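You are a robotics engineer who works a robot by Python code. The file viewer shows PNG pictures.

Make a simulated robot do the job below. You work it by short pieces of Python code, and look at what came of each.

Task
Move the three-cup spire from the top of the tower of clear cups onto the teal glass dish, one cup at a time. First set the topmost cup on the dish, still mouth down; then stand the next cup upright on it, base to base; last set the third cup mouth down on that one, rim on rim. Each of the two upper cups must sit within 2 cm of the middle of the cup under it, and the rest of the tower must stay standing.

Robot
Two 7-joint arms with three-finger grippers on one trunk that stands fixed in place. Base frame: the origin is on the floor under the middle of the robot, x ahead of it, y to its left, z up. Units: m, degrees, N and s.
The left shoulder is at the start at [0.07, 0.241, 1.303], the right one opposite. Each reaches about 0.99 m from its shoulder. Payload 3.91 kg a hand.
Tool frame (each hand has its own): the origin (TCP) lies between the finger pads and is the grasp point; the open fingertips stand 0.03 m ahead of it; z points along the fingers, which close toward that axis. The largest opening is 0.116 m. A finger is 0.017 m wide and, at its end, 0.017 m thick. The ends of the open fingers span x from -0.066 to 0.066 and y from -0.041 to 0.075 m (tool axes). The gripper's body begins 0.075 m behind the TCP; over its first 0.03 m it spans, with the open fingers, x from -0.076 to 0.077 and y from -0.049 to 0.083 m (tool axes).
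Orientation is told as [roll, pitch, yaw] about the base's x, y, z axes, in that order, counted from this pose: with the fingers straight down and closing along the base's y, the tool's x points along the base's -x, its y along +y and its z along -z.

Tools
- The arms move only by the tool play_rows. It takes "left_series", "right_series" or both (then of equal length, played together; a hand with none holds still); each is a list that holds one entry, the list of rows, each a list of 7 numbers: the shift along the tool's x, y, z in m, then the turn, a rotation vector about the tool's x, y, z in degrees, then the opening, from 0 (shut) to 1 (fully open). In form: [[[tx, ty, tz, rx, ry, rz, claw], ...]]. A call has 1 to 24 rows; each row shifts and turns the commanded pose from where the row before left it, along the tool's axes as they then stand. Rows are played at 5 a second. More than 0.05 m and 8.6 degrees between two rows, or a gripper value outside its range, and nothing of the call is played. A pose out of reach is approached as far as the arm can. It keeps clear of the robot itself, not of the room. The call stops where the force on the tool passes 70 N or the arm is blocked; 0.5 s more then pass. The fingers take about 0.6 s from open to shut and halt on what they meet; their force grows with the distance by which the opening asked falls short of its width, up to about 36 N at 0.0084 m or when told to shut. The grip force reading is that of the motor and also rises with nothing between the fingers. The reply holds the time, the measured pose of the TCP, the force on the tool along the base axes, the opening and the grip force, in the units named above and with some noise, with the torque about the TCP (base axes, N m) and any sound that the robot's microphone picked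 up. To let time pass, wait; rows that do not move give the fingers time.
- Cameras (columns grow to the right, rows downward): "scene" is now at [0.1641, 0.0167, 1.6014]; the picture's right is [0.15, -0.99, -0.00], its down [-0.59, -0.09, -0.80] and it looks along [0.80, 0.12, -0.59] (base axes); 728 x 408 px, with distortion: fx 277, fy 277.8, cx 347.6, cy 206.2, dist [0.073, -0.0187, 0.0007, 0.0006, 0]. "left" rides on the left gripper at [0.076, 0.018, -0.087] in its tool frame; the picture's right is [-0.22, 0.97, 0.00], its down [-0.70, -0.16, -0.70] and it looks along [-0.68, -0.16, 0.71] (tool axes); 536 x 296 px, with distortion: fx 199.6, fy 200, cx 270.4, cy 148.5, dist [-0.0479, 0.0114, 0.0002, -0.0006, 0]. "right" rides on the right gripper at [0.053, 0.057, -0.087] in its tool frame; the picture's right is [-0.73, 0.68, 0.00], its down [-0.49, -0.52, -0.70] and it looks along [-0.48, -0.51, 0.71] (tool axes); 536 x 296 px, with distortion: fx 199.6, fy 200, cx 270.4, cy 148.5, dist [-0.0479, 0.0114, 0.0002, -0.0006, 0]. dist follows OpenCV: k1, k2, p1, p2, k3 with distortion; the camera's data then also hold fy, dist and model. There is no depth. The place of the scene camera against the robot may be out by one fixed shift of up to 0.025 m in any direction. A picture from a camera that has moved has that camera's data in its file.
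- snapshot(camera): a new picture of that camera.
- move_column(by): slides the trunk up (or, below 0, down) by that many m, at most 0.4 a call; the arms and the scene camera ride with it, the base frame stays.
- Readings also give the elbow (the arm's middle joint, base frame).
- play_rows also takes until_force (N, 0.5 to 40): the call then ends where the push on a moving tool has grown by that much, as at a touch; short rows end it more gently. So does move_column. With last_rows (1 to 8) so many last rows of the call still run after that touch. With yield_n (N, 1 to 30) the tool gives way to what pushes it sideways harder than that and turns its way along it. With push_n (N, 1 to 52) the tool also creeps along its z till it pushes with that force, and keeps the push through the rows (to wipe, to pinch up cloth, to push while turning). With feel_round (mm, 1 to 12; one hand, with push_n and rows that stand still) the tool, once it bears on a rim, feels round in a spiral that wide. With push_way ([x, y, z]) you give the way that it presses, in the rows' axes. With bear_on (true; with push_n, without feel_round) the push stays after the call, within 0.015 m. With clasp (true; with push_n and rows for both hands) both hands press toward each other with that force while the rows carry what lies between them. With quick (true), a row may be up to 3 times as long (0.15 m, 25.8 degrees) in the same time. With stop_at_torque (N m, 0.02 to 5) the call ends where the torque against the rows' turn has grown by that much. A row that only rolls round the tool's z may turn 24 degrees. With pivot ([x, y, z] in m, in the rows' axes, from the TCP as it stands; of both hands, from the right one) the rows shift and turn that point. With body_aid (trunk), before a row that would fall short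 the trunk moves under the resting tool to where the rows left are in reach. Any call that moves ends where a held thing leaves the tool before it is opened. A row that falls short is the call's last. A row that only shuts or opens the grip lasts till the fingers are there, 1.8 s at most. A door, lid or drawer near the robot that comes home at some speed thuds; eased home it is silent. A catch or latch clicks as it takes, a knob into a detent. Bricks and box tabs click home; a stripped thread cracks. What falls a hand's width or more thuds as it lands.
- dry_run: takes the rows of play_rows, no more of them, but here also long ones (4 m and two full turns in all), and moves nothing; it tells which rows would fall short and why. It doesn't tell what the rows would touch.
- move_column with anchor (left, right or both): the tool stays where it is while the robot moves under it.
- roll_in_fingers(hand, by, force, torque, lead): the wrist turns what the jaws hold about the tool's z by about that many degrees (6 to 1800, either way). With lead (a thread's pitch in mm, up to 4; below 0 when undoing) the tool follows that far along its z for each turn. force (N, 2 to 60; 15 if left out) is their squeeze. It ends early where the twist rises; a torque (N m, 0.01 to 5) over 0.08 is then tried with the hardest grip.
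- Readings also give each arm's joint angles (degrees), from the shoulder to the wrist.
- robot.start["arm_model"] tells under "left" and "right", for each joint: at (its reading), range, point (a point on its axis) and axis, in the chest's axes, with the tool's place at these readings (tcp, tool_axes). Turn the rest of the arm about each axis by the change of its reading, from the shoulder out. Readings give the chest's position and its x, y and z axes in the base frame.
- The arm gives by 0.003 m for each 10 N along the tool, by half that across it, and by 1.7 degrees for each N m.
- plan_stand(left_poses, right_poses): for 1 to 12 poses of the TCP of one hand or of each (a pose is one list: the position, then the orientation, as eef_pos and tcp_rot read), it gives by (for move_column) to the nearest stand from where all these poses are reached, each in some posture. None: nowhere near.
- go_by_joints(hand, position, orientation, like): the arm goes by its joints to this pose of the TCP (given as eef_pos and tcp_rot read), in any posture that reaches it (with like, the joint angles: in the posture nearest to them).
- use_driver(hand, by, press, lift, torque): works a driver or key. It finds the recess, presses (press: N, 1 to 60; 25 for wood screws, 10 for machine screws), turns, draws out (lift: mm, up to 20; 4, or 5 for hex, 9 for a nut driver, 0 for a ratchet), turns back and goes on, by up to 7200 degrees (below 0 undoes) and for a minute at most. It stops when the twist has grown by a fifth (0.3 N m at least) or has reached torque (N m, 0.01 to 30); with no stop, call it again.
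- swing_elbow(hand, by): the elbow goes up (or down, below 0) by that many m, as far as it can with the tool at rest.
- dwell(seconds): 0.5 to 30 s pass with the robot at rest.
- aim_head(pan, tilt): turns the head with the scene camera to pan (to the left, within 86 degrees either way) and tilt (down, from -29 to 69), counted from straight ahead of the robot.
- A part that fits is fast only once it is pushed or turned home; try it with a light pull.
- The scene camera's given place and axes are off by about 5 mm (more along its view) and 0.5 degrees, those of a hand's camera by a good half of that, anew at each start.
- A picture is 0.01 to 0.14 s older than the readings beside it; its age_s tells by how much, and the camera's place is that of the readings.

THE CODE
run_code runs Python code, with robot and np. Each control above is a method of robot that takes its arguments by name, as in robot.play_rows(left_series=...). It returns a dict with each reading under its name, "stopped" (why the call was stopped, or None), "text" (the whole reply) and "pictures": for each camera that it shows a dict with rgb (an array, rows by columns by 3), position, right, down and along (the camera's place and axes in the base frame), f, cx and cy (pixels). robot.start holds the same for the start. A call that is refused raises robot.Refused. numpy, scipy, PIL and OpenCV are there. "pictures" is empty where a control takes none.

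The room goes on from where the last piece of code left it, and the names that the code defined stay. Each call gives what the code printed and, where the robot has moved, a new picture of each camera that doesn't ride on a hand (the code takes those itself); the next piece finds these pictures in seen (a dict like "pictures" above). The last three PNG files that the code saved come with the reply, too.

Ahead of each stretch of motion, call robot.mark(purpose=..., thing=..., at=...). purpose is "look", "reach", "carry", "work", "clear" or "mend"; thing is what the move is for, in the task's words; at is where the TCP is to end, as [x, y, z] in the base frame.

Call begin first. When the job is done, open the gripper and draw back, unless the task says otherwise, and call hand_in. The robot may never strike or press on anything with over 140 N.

Request:
begin()

```text
The code runs in /workdir/runs/start0.
clock: 0.0
left_eef_pos: [0.5115, 0.3001, 1.6317]
left_tcp_rot: [0.0, 0.0, 0.0]
left_contact_force: [-0.2, 0.5, 0.4]
left_moment: [-0.01, 0.0, 0.0]
left_opening: 0.1159
left_gripper_force: 0.0
left_joint angles: [169.1, 7.2, 3.6, 53.0, 103.4, 157.1, 110.4]
left_elbow: [0.1697, 0.2881, 1.6577]
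right_eef_pos: [0.4877, -0.1644, 1.6326]
right_tcp_rot: [0.0, -0.1, -0.1]
right_contact_force: [-0.1, 0.4, 0.8]
right_moment: [0.03, 0.03, -0.01]
right_opening: 0.1161
right_gripper_force: 0.1
right_joint angles: [168.6, 9.9, 31.9, 58.0, 95.8, 157.3, 134.9]
right_elbow: [0.1698, -0.29, 1.6556]
trunk travel left (down, up): [-0.84, 0.0]
chest position: [0.0043, 0.0001, 1.302]
chest axes: [[1.0, -0.0002, -0.003], [0.0002, 1.0, -0.0003], [0.003, 0.0003, 1.0]]
head pan, tilt: [8.5, 36.3]
at 0 s; pictures: scene
```

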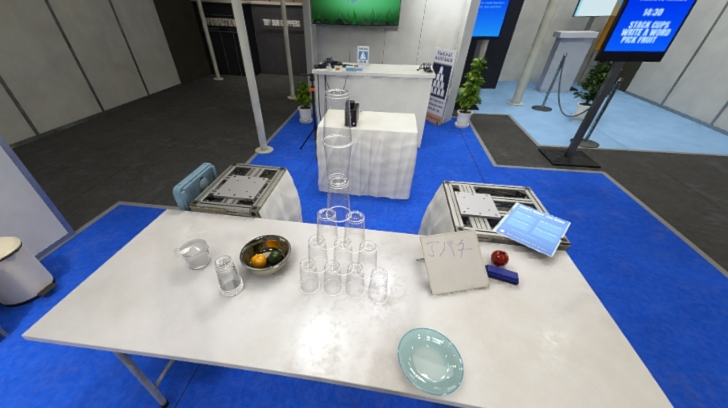

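```python
from PIL import Image
import cv2
print(robot.start.keys())
print(robot.start['arm_model'])
def snap(c):
    r=robot.snapshot(camera=c); return r['pictures'][c]
def save(p,name,box=None,s=2):
    im=Image.fromarray(p['rgb'])
    if box: im=im.crop(box)
    im=im.resize((int(im.width*s),int(im.height*s)),Image.BICUBIC); im.save(name)
S0=snap('scene');L0=snap('left');R0=snap('right')
for p in (S0,L0,R0): print({k:v for k,v in p.items() if k!='rgb'})
save(S0,'s.png',(270,70,430,320),5);save(L0,'l.png');save(R0,'r.png')
```

```text
dict_keys(['stopped', 'text', 'clock', 'left_eef_pos', 'left_tcp_rot', 'left_contact_force', 'left_moment', 'left_opening', 'left_gripper_force', 'left_joint angles', 'left_elbow', 'right_eef_pos', 'right_tcp_rot', 'right_contact_force', 'right_moment', 'right_opening', 'right_gripper_force', 'right_joint angles', 'right_elbow', 'trunk travel left (down, up)', 'chest position', 'chest axes', 'head pan, tilt', 'pictures', 'arm_model'])
{'left': {'at': [169.11, 7.17, 3.62, 52.95, 103.44, 157.1, 110.43], 'range': [[-66.0, 170.0], [-23.0, 147.0], [-147.0, 147.0], [2.0, 144.0], [-164.0, 164.0], [-164.0, 164.0], [-172.0, 172.0]], 'point': [[0.066, 0.1647, 0.0006], [0.066, 0.2406, 0.0006], [0.0865, 0.2544, 0.1089], [0.1662, 0.2847, 0.3557], [0.2634, 0.2922, 0.4401], [0.5007, 0.2989, 0.5582], [0.501, 0.2989, 0.5032]], 'axis': [[0.0, -1.0, -0.0003], [-0.9826, -0.0001, 0.1859], [-0.1844, -0.1245, -0.9749], [0.0389, 0.9902, -0.1338], [-0.8949, -0.0251, -0.4455], [-0.8142, 0.3023, 0.4958], [-0.0055, -0.0002, 1.0]], 'slides': [False, False, False, False, False, False, False], 'tcp': [0.5019, 0.2989, 0.3332], 'tool_axes': [[-1.0, 0.0001, -0.0055], [0.0001, 1.0, 0.0002], [0.0055, 0.0002, -1.0]]}, 'right': {'at': [168.61, 9.89, 31.94, 58.05, 95.76, 157.33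, 134.95], 'range': [[-66.0, 170.0], [-23.0, 147.0], [-147.0, 147.0], [2.0, 144.0], [-164.0, 164.0], [-164.0, 164.0], [-172.0, 172.0]], 'point': [[0.066, -0.1655, 0.0005], [0.066, -0.2414, 0.0005], [0.0873, -0.2605, 0.1078], [0.1646, -0.2881, 0.3557], [0.2579, -0.258, 0.4394], [0.476, -0.1649, 0.558], [0.4763, -0.1648, 0.503]], 'axis': [[0.0, -1.0, -0.0003], [0.9809, 0.0001, -0.1944], [0.1915, -0.172, 0.9663], [-0.4906, 0.8359, 0.246], [0.8226, 0.3512, 0.4471], [0.6164, 0.6117, -0.4959], [0.0062, 0.0008, -1.0]], 'slides': [False, False, False, False, False, False, False], 'tcp': [0.4774, -0.1647, 0.333], 'tool_axes': [[-1.0, 0.0007, -0.0062], [0.0007, 1.0, 0.0008], [0.0062, 0.0008, -1.0]]}}
{'position': array([0.1641, 0.0167, 1.6014]), 'right': array([ 1.470e-01, -9.891e-01, -2.000e-04]), 'down': array([-0.5878, -0.0872, -0.8043]), 'along': array([ 0.7955,  0.1183, -0.5942]), 'f': 277.0, 'cx': 347.6, 'cy': 206.2, 'fy': 277.8, 'dist': array([ 0.073 , -0.0187,  0.0007,  0.0006,  0.    ]), 'model': 'radial', 'age_s': 0.023}
{'position': array([0.436 , 0.317 , 1.7191]), 'right': array([0.2219, 0.9751, 0.0014]), 'down': array([ 0.6972, -0.1597,  0.6988]), 'along': array([ 0.6817, -0.1541, -0.7153]), 'f': 199.6, 'cx': 270.4, 'cy': 148.5, 'fy': 200.0, 'dist': array([-0.0479,  0.0114,  0.0002, -0.0006,  0.    ]), 'model': 'radial', 'age_s': 0.028}
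{'position': array([ 0.4334, -0.1072,  1.7212]), 'right': array([7.323e-01, 6.809e-01, 6.000e-04]), 'down': array([ 0.486 , -0.5233,  0.7   ]), 'along': array([ 0.4769, -0.5124, -0.7142]), 'f': 199.6, 'cx': 270.4, 'cy': 148.5, 'fy': 200.0, 'dist': array([-0.0479,  0.0114,  0.0002, -0.0006,  0.    ]), 'model': 'radial', 'age_s': 0.028}
at 0 s; pictures: s.png, l.png, r.png
```

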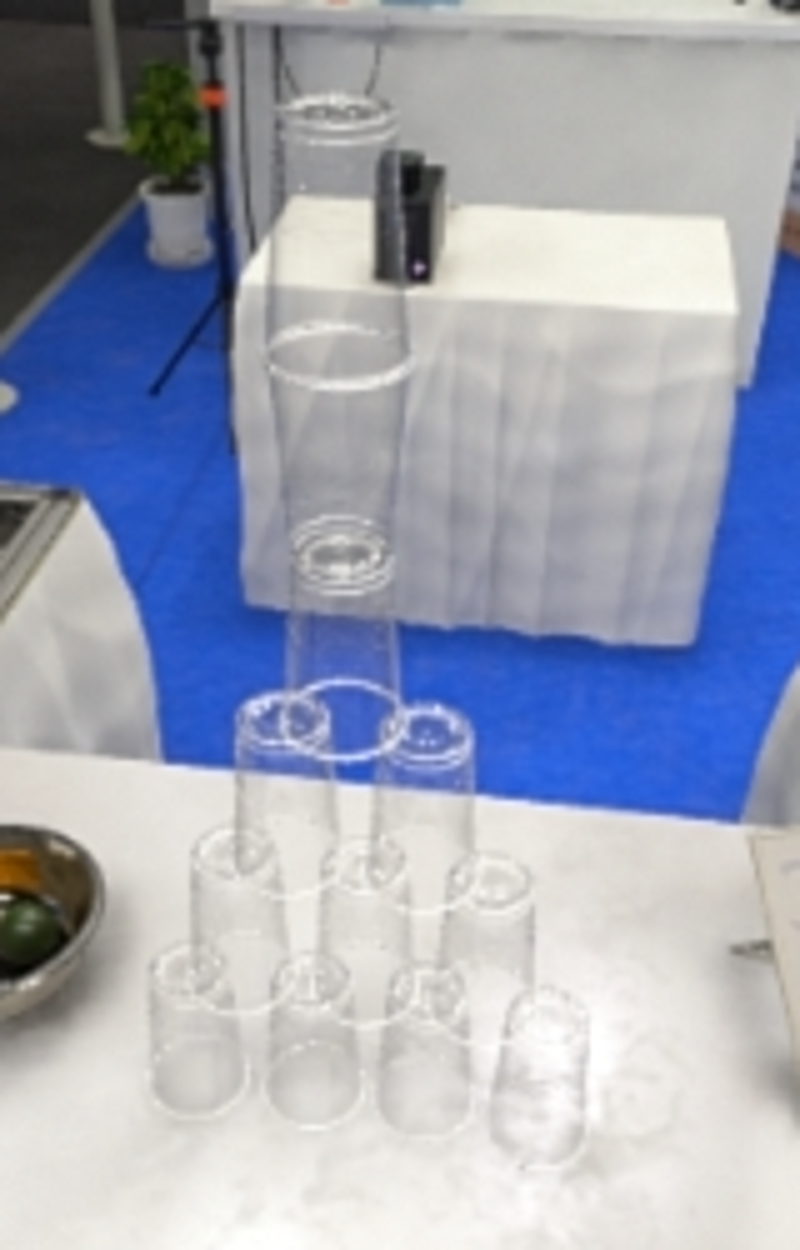

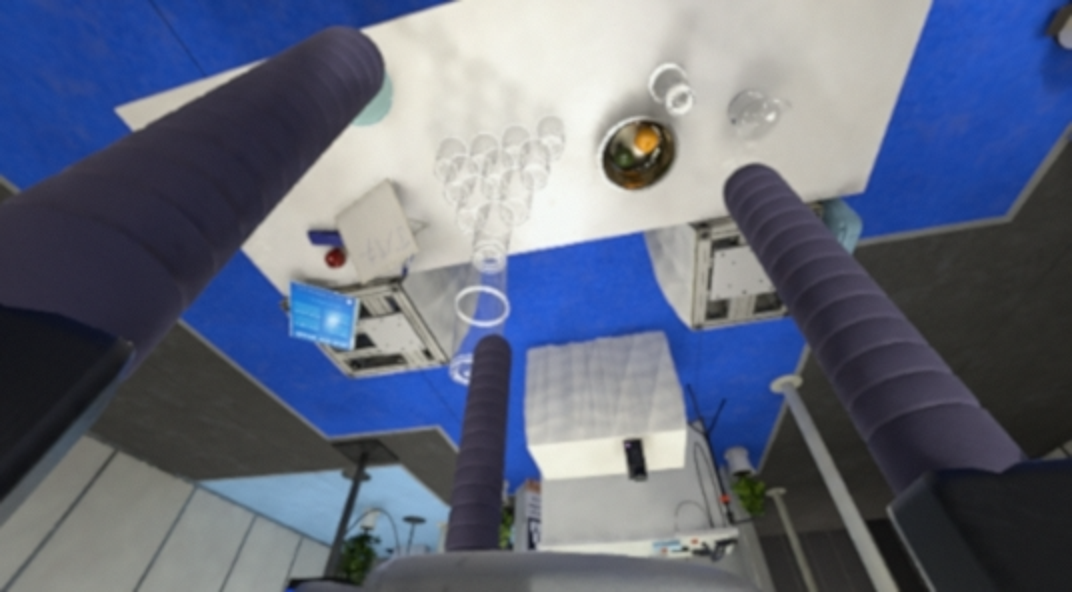

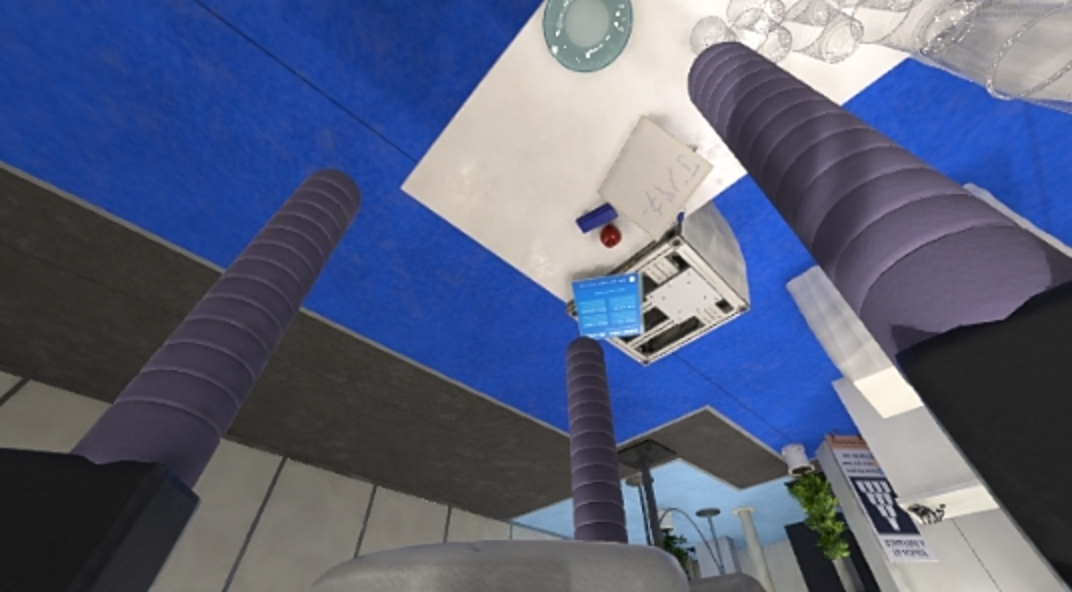

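```python
def avg(c,n=6):
    ps=[snap(c) for i in range(n)]
    p=dict(ps[-1]); p['rgb']=np.mean([q['rgb'].astype(float) for q in ps],0).round().astype(np.uint8)
    for k in ('position','right','down','along'): p[k]=np.mean([q[k] for q in ps],0)
    return p
def Km(p): return np.array([[p['f'],0,p['cx']],[0,p['fy'],p['cy']],[0,0,1]])
def Rm(p): return np.array([p['right'],p['down'],p['along']])
def proj(p,X):
    X=np.atleast_2d(np.array(X,float)); c=(X-p['position'])@Rm(p).T
    uv,_=cv2.projectPoints(c,np.zeros(3),np.zeros(3),Km(p),np.array(p['dist'])); return uv[:,0]
def ray(p,uv):
    n=cv2.undistortPoints(np.array([[uv]],float),Km(p),np.array(p['dist']))[0,0]
    d=np.array([n[0],n[1],1])@Rm(p); return d/np.linalg.norm(d)
def atz(p,uv,z):
    d=ray(p,uv); return p['position']+d*(z-p['position'][2])/d[2]
def tri(obs):
    A=np.zeros((3,3));b=np.zeros(3)
    for p,uv in obs:
        d=ray(p,uv);M=np.eye(3)-np.outer(d,d);A+=M;b+=M@p['position']
    X=np.linalg.solve(A,b)
    return X,[np.round(proj(p,X)[0]-uv,1) for p,uv in obs]
S0=avg('scene');L0=avg('left');R0=avg('right')
print(robot.snapshot(camera='scene')['text'])
save(S0,'s.png',(300,80,380,230),8);save(L0,'l.png',(205,50,295,200),8);save(R0,'r.png',(260,0,536,70),5)
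```

```text
taken
at 0 s; pictures: s.png, l.png, r.png
```

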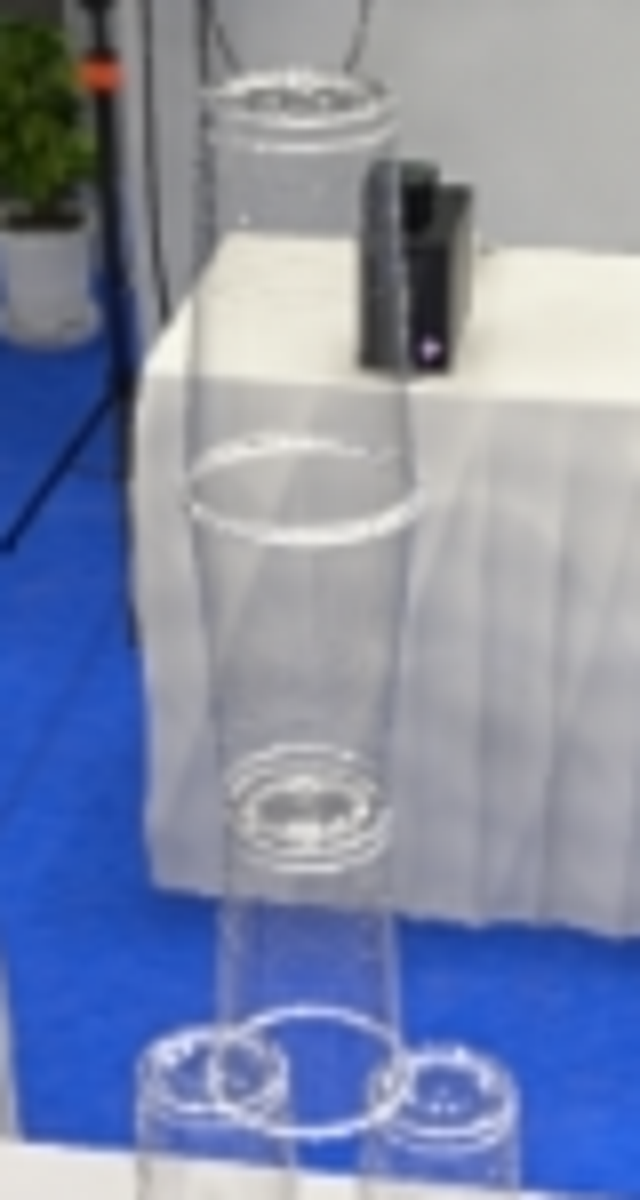

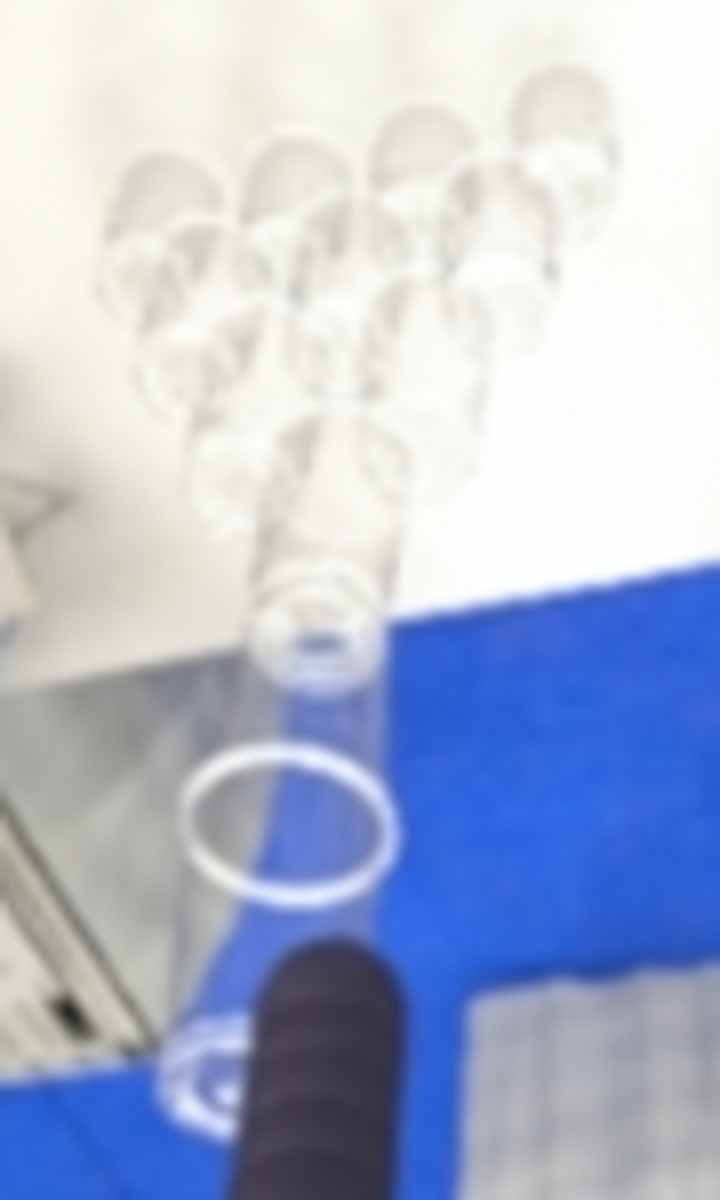

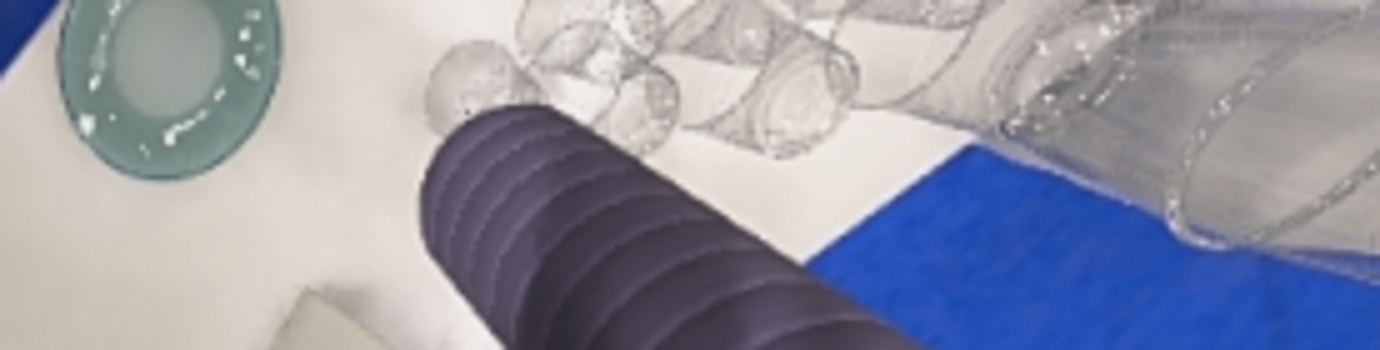

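```python
def px(box,s,U,V): return np.array([box[0]+U/s-0.5,box[1]+V/s-0.5])
bs=(300,80);bl=(205,50);br=(260,0)
print('rimrim',tri([(S0,px(bs,8,303,491)),(L0,px(bl,8,290,824))]))
print('basebase',tri([(S0,px(bs,8,306,808)),(L0,px(bl,8,318,632))]))
print('top',tri([(S0,px(bs,8,301,98)),(L0,px(bl,8,245,1093))]))
print('low rim',tri([(S0,px(bs,8,309,1072)),(L0,px(bl,8,338,470))]))
print('apple',tri([(S0,(499,257.5)),(L0,(167,128)),(R0,(305,118))]))
print('corner',tri([(L0,(57,54)),(R0,(200,93.5))]))
print('corner',tri([(S0,(167,209)),(L0,(431.5,95.5))]))
print('dish',tri([(S0,(430,360.5)),(R0,px(br,5,168,50))]))
save(S0,'s.png',(380,310,480,408),8);save(R0,'r.png',(250,0,340,50),10);save(S0,'s2.png',(285,200,405,315),8)
```

```text
rimrim (array([0.82012489, 0.1413053 , 1.3136282 ]), [array([-0.3,  0.3]), array([-0.2,  0.3])])
basebase (array([0.82166366, 0.1415189 , 1.19779766]), [array([ 0.3, -0.3]), array([ 0.2, -0.3])])
top (array([0.82021271, 0.13919343, 1.43057544]), [array([-0.3,  0.5]), array([-0.3,  0.5])])
low rim (array([0.81626459, 0.14188844, 1.08469566]), [array([ 0.3, -0.3]), array([ 0.2, -0.2])])
apple (array([ 1.0440541 , -0.47310484,  0.75834601]), [array([ 0.8, -0.7]), array([0.7, 0.9]), array([-0.9, -1.3])])
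corner (array([ 0.52097471, -0.77749835,  0.7214811 ]), [array([0.4, 0.5]), array([-0.3, -0.2])])
corner (array([1.15918144, 1.07587825, 0.74504429]), [array([ 1.1, -0.4]), array([ 0.8, -0.7])])
dish (array([ 0.60936333, -0.16208174,  0.72465366]), [array([-1.7, -1.1]), array([-1.2,  0.5])])
at 0 s; pictures: s.png, r.png, s2.png
```

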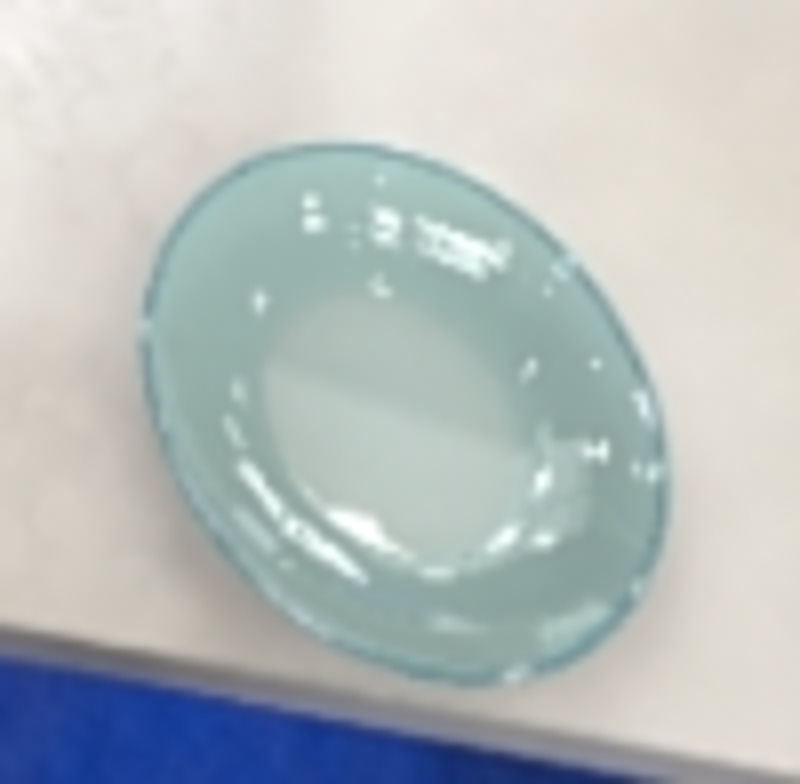

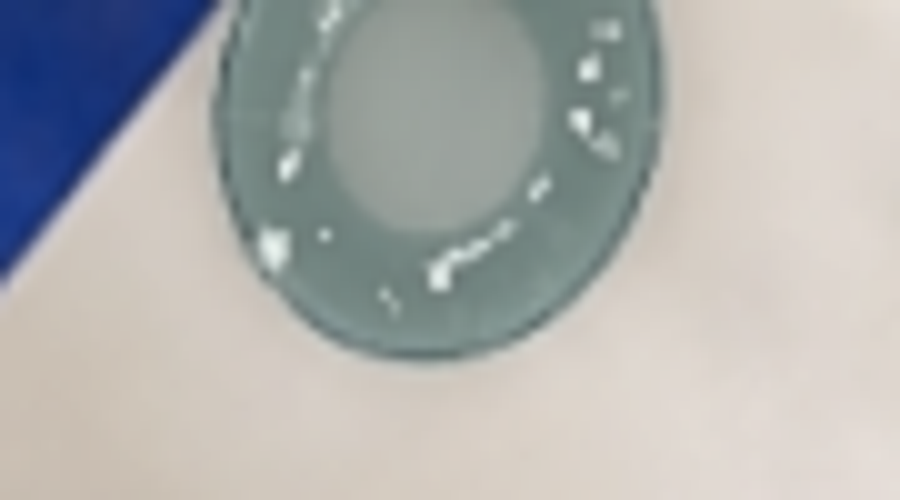

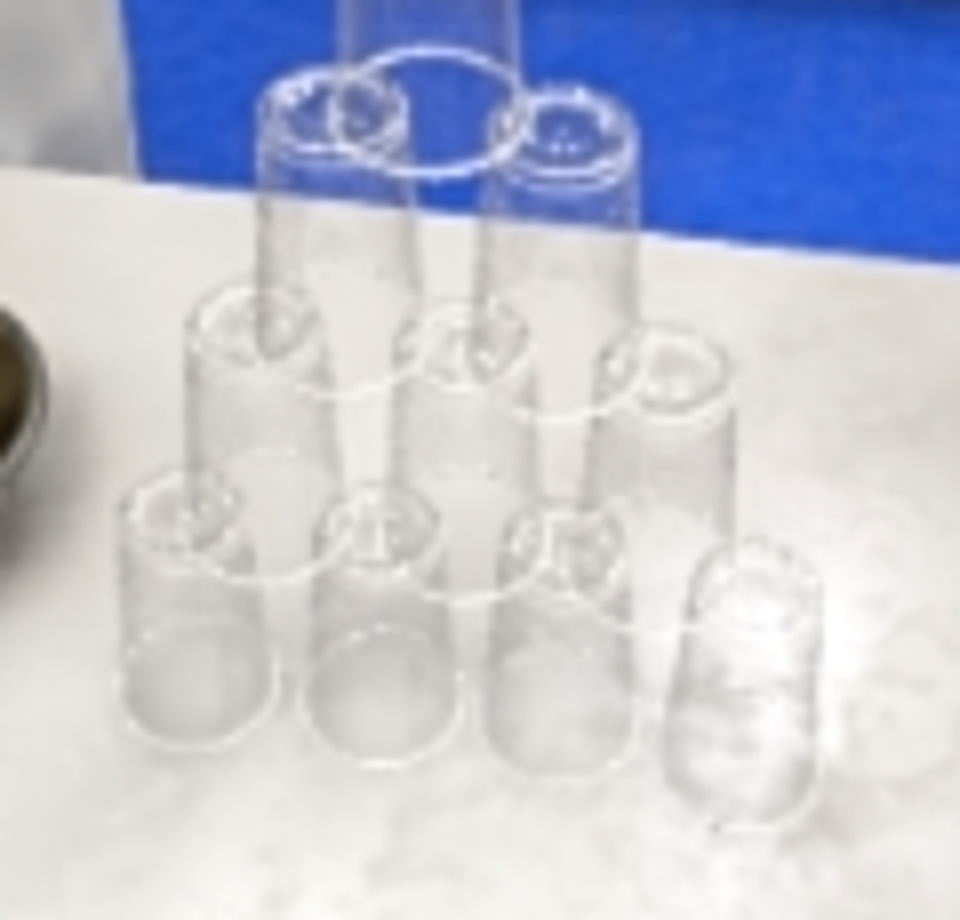

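```python
from scipy.spatial.transform import Rotation as Rot, Slerp
from PIL import ImageDraw
B0=np.diag([-1.,1,-1])
def rpy2R(r): return Rot.from_euler('xyz',r,degrees=True).as_matrix()@B0
def R2rpy(R): return Rot.from_matrix(R@B0).as_euler('xyz',degrees=True)
def toolR(phi,psi):
    f,s=np.radians([phi,psi])
    z=np.array([np.cos(f)*np.cos(s),np.cos(f)*np.sin(s),-np.sin(f)]);y=np.array([np.sin(f)*np.cos(s),np.sin(f)*np.sin(s),np.cos(f)])
    return np.column_stack([np.cross(y,z),y,z])
def circ(c,r,R=np.eye(3),n=60):
    t=np.linspace(0,2*np.pi,n,endpoint=False); return np.array(c)+(np.column_stack([r*np.cos(t),r*np.sin(t),0*t]))@R.T
def over(p,name,curves,box=None,s=2,rad=1):
    if box is None: box=(0,0,p['rgb'].shape[1],p['rgb'].shape[0])
    im=Image.fromarray(p['rgb']).crop(box); im=im.resize((int(im.width*s),int(im.height*s)),Image.BICUBIC)
    d=ImageDraw.Draw(im)
    for c in curves:
        c=np.atleast_2d(c); cc=(c-p['position'])@Rm(p).T; ok=(cc[:,2]>0.005)&(np.hypot(cc[:,0],cc[:,1])<2*cc[:,2])
        if not ok.any(): continue
        for u,v in proj(p,c[ok]):
            U=(u+.5-box[0])*s;V=(v+.5-box[1])*s; d.ellipse([U-rad,V-rad,U+rad,V+rad],fill='red')
    im.save(name)
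st=robot.start
def fingers(P,R,op,zs=(0.0215,0,-0.02,-0.04,-0.06)):
    r=op/2+0.0085
    return [circ(P+R@np.array([r*np.cos(a),r*np.sin(a),z]),0.0085,R,24) for a in np.radians([90,210,330]) for z in zs]
over(R0,'r.png',fingers(np.array(st['right_eef_pos']),rpy2R(st['right_tcp_rot']),0.116),s=2.5)
over(L0,'l.png',fingers(np.array(st['left_eef_pos']),rpy2R(st['left_tcp_rot']),0.116),s=2.5)
T=np.array([0.8205,0.141])
over(S0,'s.png',[circ([*T,1.430],.0275),circ([*T,1.314],.037),circ([*T,1.198],.0275),circ([*T,1.082],.037)],(300,80,380,230),8)
for h in ('left','right'):
    print(h,robot.plan_stand(**{h+'_poses':[[0.82,0.141,1.41,0,0,0]]})['text'])
    print(h,robot.plan_stand(**{h+'_poses':[[0.82,0.141,1.41,*R2rpy(toolR(30,30))],[0.605,-0.16,0.84,*R2rpy(toolR(30,30))]]})['text'])
```

```text
left by: None
left by: 0.0
right by: None
right by: 0.0
at 0 s; pictures: scene, r.png, l.png, s.png
```

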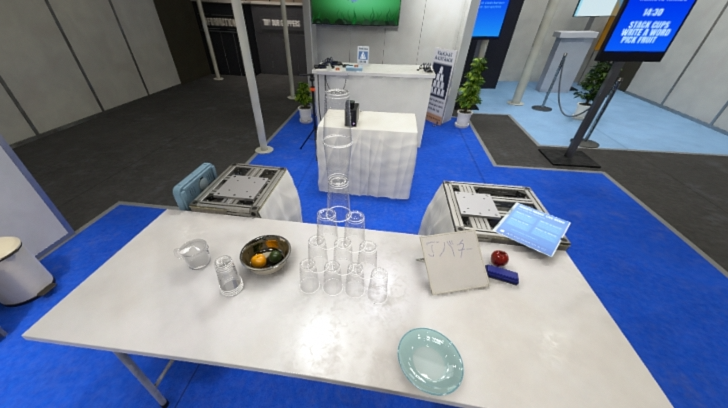

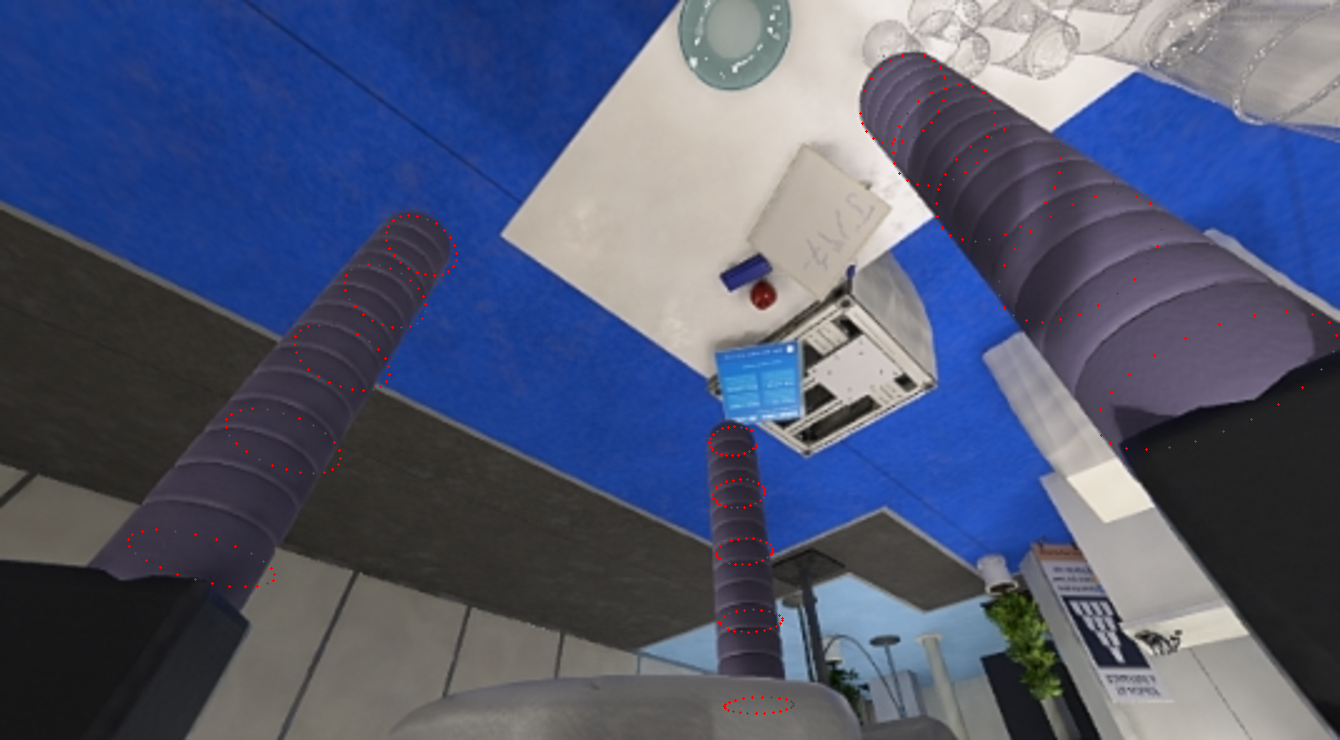

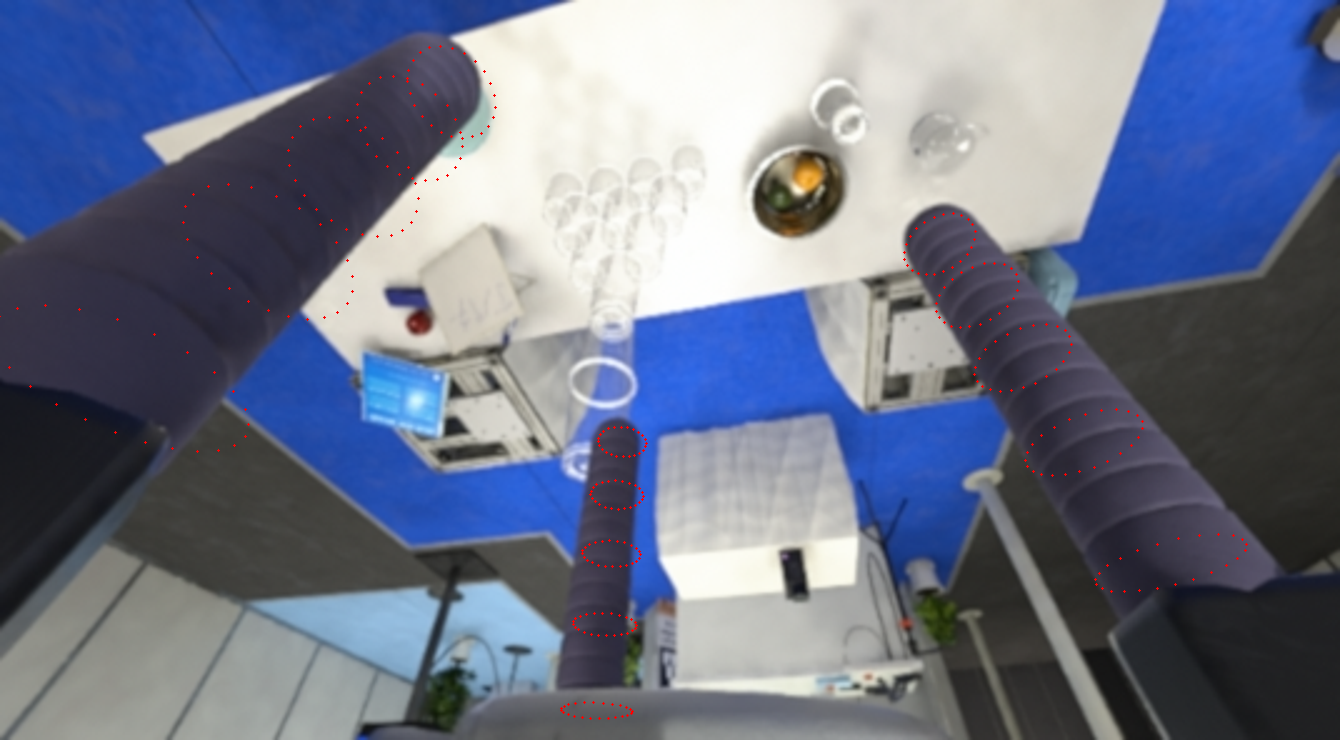

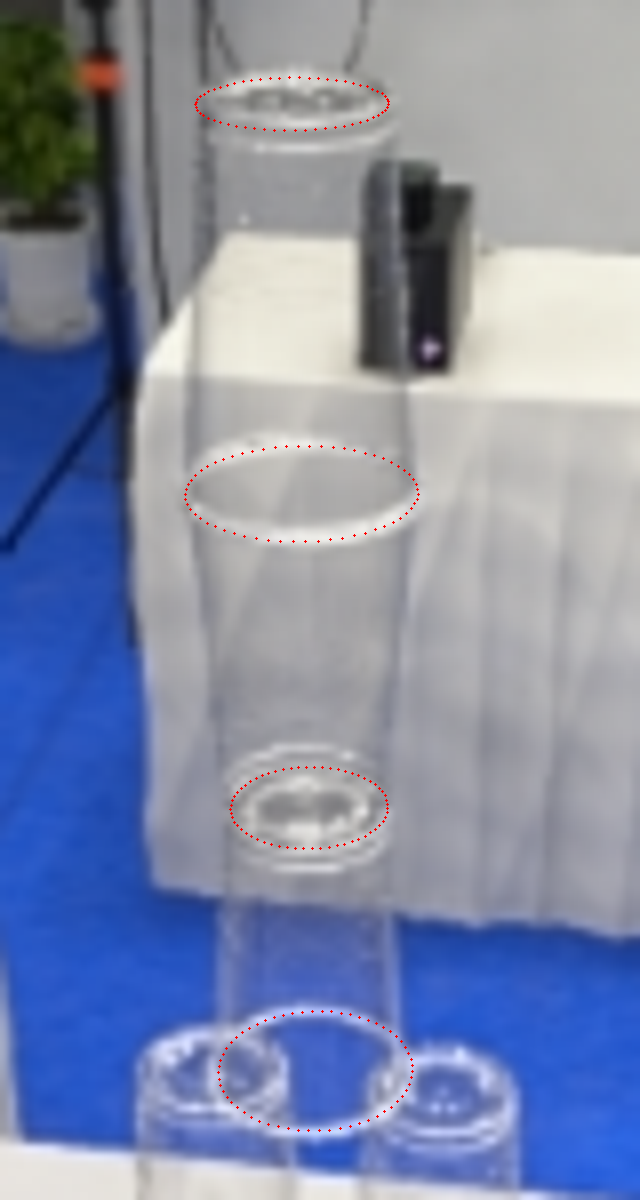

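```python
AM=st['arm_model']['right']
CH=np.array(st['chest position']);CA=np.array(st['chest axes']).T
def fk(q):
    R=np.eye(3);t=np.zeros(3);pts=[];axs=[]
    for i in range(7):
        p=np.array(AM['point'][i]);a=np.array(AM['axis'][i]);a=a/np.linalg.norm(a)
        pts.append(CH+CA@(R@p+t));axs.append(CA@R@a)
        Ri=Rot.from_rotvec(a*np.radians(q[i]-AM['at'][i])).as_matrix()
        t=R@(p-Ri@p)+t;R=R@Ri
    return CH+CA@(R@np.array(AM['tcp'])+t),CA@R@np.array(AM['tool_axes']).T,np.array(pts),np.array(axs)
print(fk(st['right_joint angles'])[:3])
def mkrows(P0,R0_,poses):
    rows=[];P=np.array(P0);R=R0_
    for Pn,Rn,c in poses:
        rows.append([*map(float,R.T@(Pn-P)),*map(float,Rot.from_matrix(R.T@Rn).as_rotvec(degrees=True)),float(c)]);P=Pn;R=Rn
    return rows
def ease(n):
    t=np.arange(1,n+1)/n; return t*t*(3-2*t)
def line(P0,Ra,P1,Rb,n,c):
    sl=Slerp([0,1],Rot.from_matrix([Ra,Rb]))
    return [(np.array(P0)+(np.array(P1)-P0)*s,sl(s).as_matrix(),c) for s in ease(n)]
Pc=np.array(st['right_eef_pos']);Rc=rpy2R(st['right_tcp_rot'])
for phi,psi in ((20,30),(20,45),(20,10)):
    Rg=toolR(phi,psi);Pg=np.array([0.82,0.14,1.43])-0.16*Rg[:,2]
    ps=line(Pc,Rc,Pg,Rg,18,1)+[(np.array([0.82,0.14,1.43]),Rg,1),(np.array([0.66,-0.1,1.4]),Rg,1),(np.array([0.605,-0.16,1.1]),Rg,1),(np.array([0.605,-0.16,.85]),Rg,1)]
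    r=robot.dry_run(right_series=[mkrows(Pc,Rc,ps)]);print(phi,psi,r['text'],r.keys())
```

```text
(array([ 0.48287857, -0.16489964,  1.63377947]), array([[-1.00001703e+00,  3.82754032e-04,  3.71112163e-03],
       [ 3.81388671e-04,  9.99999825e-01,  1.21318499e-03],
       [-3.71115989e-03,  1.21085277e-03, -1.00001646e+00]]), array([[ 0.0702684 , -0.16541305,  1.30235165],
       [ 0.07025322, -0.24131305,  1.30237442],
       [ 0.09188936, -0.26040422,  1.40960921],
       [ 0.16998093, -0.28800939,  1.65726163],
       [ 0.2635295 , -0.25802802,  1.74072732],
       [ 0.48203853, -0.16519265,  1.85878318],
       [ 0.48220167, -0.1650699 ,  1.8037824 ]]))
20 30 right hand would fall short: row 6, 7, 8, 9, 10, 11, 12, 13, 14, 15, 16, 17, 18, 19, 20, 21, 22 (row 6: joint 1, 7 at its end (1 is at the shoulder); short by 0.024 m and 6.0 degrees; another posture of the arm reaches the last pose; with body_aid the robot looks for a place from which the rows are in reach) dict_keys(['stopped', 'text', 'right hand would fall short', 'pictures'])
20 45 right hand would fall short: row 7, 8, 9, 10, 11, 12, 13, 14, 15, 16, 17, 18, 19, 20, 21, 22 (row 7: joint 1, 7 at its end (1 is at the shoulder); short by 0.024 m and 6.0 degrees; another posture of the arm reaches the last pose; with body_aid the robot looks for a place from which the rows are in reach) dict_keys(['stopped', 'text', 'right hand would fall short', 'pictures'])
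20 10 right hand would fall short: row 5, 6, 7, 8, 9, 10, 11, 12, 13, 14, 15, 16, 17, 18, 19, 20, 21, 22 (row 5: joint 1, 7 at its end (1 is at the shoulder); short by 0.015 m and 4.0 degrees; another posture of the arm reaches the last pose; with body_aid the robot looks for a place from which the rows are in reach) dict_keys(['stopped', 'text', 'right hand would fall short', 'pictures'])
at 0 s; pictures: scene
```

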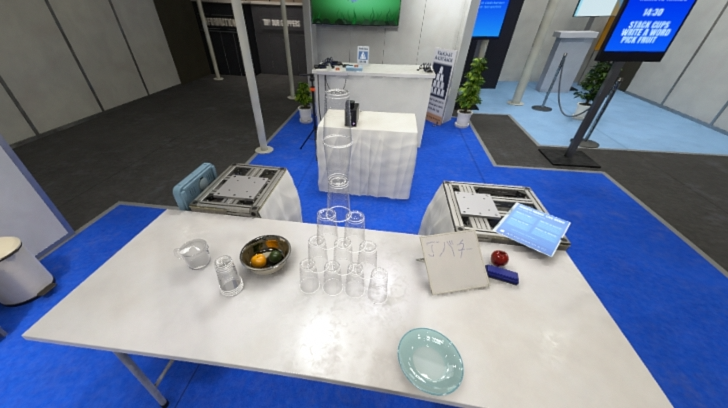

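```python
def rod(a,t):
    K=np.array([[0,-a[2],a[1]],[a[2],0,-a[0]],[-a[1],a[0],0]]);return np.eye(3)+np.sin(t)*K+(1-np.cos(t))*K@K
MOD={}
for h in ('left','right'):
    m=st['arm_model'][h];ax=np.array(m['axis']);ax/=np.linalg.norm(ax,axis=1)[:,None]
    MOD[h]=dict(p=np.array(m['point']),a=ax,at=np.array(m['at']),rg=np.array(m['range']),tcp=np.array(m['tcp']),TA=Rot.from_matrix(np.array(m['tool_axes']).T).as_matrix())
CA=Rot.from_matrix(CA).as_matrix()
def fk(q,h='right'):
    m=MOD[h];R=np.eye(3);t=np.zeros(3);pts=[];axs=[]
    for i in range(7):
        p=m['p'][i];a=m['a'][i]
        pts.append(R@p+t);axs.append(R@a)
        Ri=rod(a,np.radians(q[i]-m['at'][i]));t=R@(p-Ri@p)+t;R=R@Ri
    return CH+CA@(R@m['tcp']+t),CA@R@m['TA'],CH+np.array(pts)@CA.T,np.array(axs)@CA.T
def jac(P,pts,axs): return np.vstack([np.cross(axs,P-pts).T,0.3*axs.T])
def ik(q,P,R,h='right',it=60):
    q=np.array(q,float);rg=MOD[h]['rg']
    for i in range(it):
        p,r,pts,axs=fk(q,h);e=np.r_[P-p,0.3*cv2.Rodrigues(R@r.T)[0][:,0]]
        J=jac(p,pts,axs)
        if np.linalg.norm(e)<2e-4: break
        dq=np.degrees(J.T@np.linalg.solve(J@J.T+1e-4*np.eye(6),e));dq*=min(1,20/np.abs(dq).max())
        q=np.clip(q+dq,rg[:,0],rg[:,1])
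    return q,np.linalg.norm(e),np.linalg.svd(J)[1][-1],pts[3]
def Rz(a): return Rot.from_euler('z',a,degrees=True).as_matrix()
np.set_printoptions(precision=4,suppress=True,linewidth=170)
for h in ('right','left'):
  Pc=np.array(st[h+'_eef_pos']);Rc=rpy2R(st[h+'_tcp_rot'])
  for roll in (0,120,-120):
    for psi in ((15,35) if h=='right' else (-15,-35)):
        Rg=toolR(20,psi)@Rz(roll);Pg=np.array([0.82,0.14,1.43])-0.16*Rg[:,2]
        ps=line(Pc,Rc,Pg,Rg,18,1)+[(np.array([0.82,0.14,1.43]),Rg,1),(np.array([0.66,-0.1,1.4]),Rg,1),(np.array([0.605,-0.16,1.1]),Rg,1),(np.array([0.605,-0.16,.85]),Rg,1)]
        r=robot.dry_run(**{h+'_series':[mkrows(Pc,Rc,ps)]});print(h,roll,psi,round(np.degrees(Rot.from_matrix(Rc.T@Rg).magnitude())),r['text'][:200])
```

```text
right 0 15 99 right hand would fall short: row 5, 6, 7, 8, 9, 10, 11, 12, 13, 14, 15, 16, 17, 18, 19, 20, 21, 22 (row 5: joint 1, 7 at its end (1 is at the shoulder); short by 0.012 m and 3.0 degrees; another postu
right 0 35 87 right hand would fall short: row 6, 7, 8, 9, 10, 11, 12, 13, 14, 15, 16, 17, 18, 19, 20, 21, 22 (row 6: joint 1, 7 at its end (1 is at the shoulder); short by 0.017 m and 5.0 degrees; another posture 
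right 120 15 168 every row is in reach
right 120 35 176 right hand would fall short: row 7, 8, 9, 10, 11, 12, 13, 14, 15, 16, 17, 18, 19, 20, 21, 22 (row 7: joint 5, 7 at its end (1 is at the shoulder); short by 0.014 m and 7.0 degrees; another posture of 
right -120 15 82 right hand would fall short: row 21, 22 (row 21: joint 3, 7 at its end (1 is at the shoulder); short by 0.067 m and 0.0 degrees; another posture of the arm reaches the last pose; with body_aid the rob
right -120 35 93 every row is in reach
left 0 -15 120 every row is in reach
left 0 -35 136 every row is in reach
left 120 -15 143 left hand would fall short: row 7, 8, 9, 10, 11, 12, 13, 14, 15, 16, 17, 18, 19, 20, 21, 22 (row 7: joint 1, 5 at its end (1 is at the shoulder); short by 0.013 m and 8.0 degrees; another posture of t
left 120 -35 128 left hand would fall short: row 8, 9, 10, 11, 12, 13, 14, 15, 16, 17, 18, 19, 20, 21, 22 (row 8: joint 5, 7 at its end (1 is at the shoulder); short by 0.005 m and 3.0 degrees; another posture of the 
left -120 -15 71 left hand would fall short: row 7, 8, 9, 10, 11, 12, 13, 14, 15, 16, 17, 18, 19, 20, 21, 22 (row 7: joint 1, 7 at its end (1 is at the shoulder); short by 0.003 m and 1.0 degrees; another posture of t
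left -120 -35 70 left hand would fall short: row 10, 11, 12, 13, 14, 15, 16, 17, 18, 20, 21, 22 (row 10: joint 1, 7 at its end (1 is at the shoulder); short by 0.022 m and 6.0 degrees; another posture of the arm reach
at 0 s; pictures: scene
```

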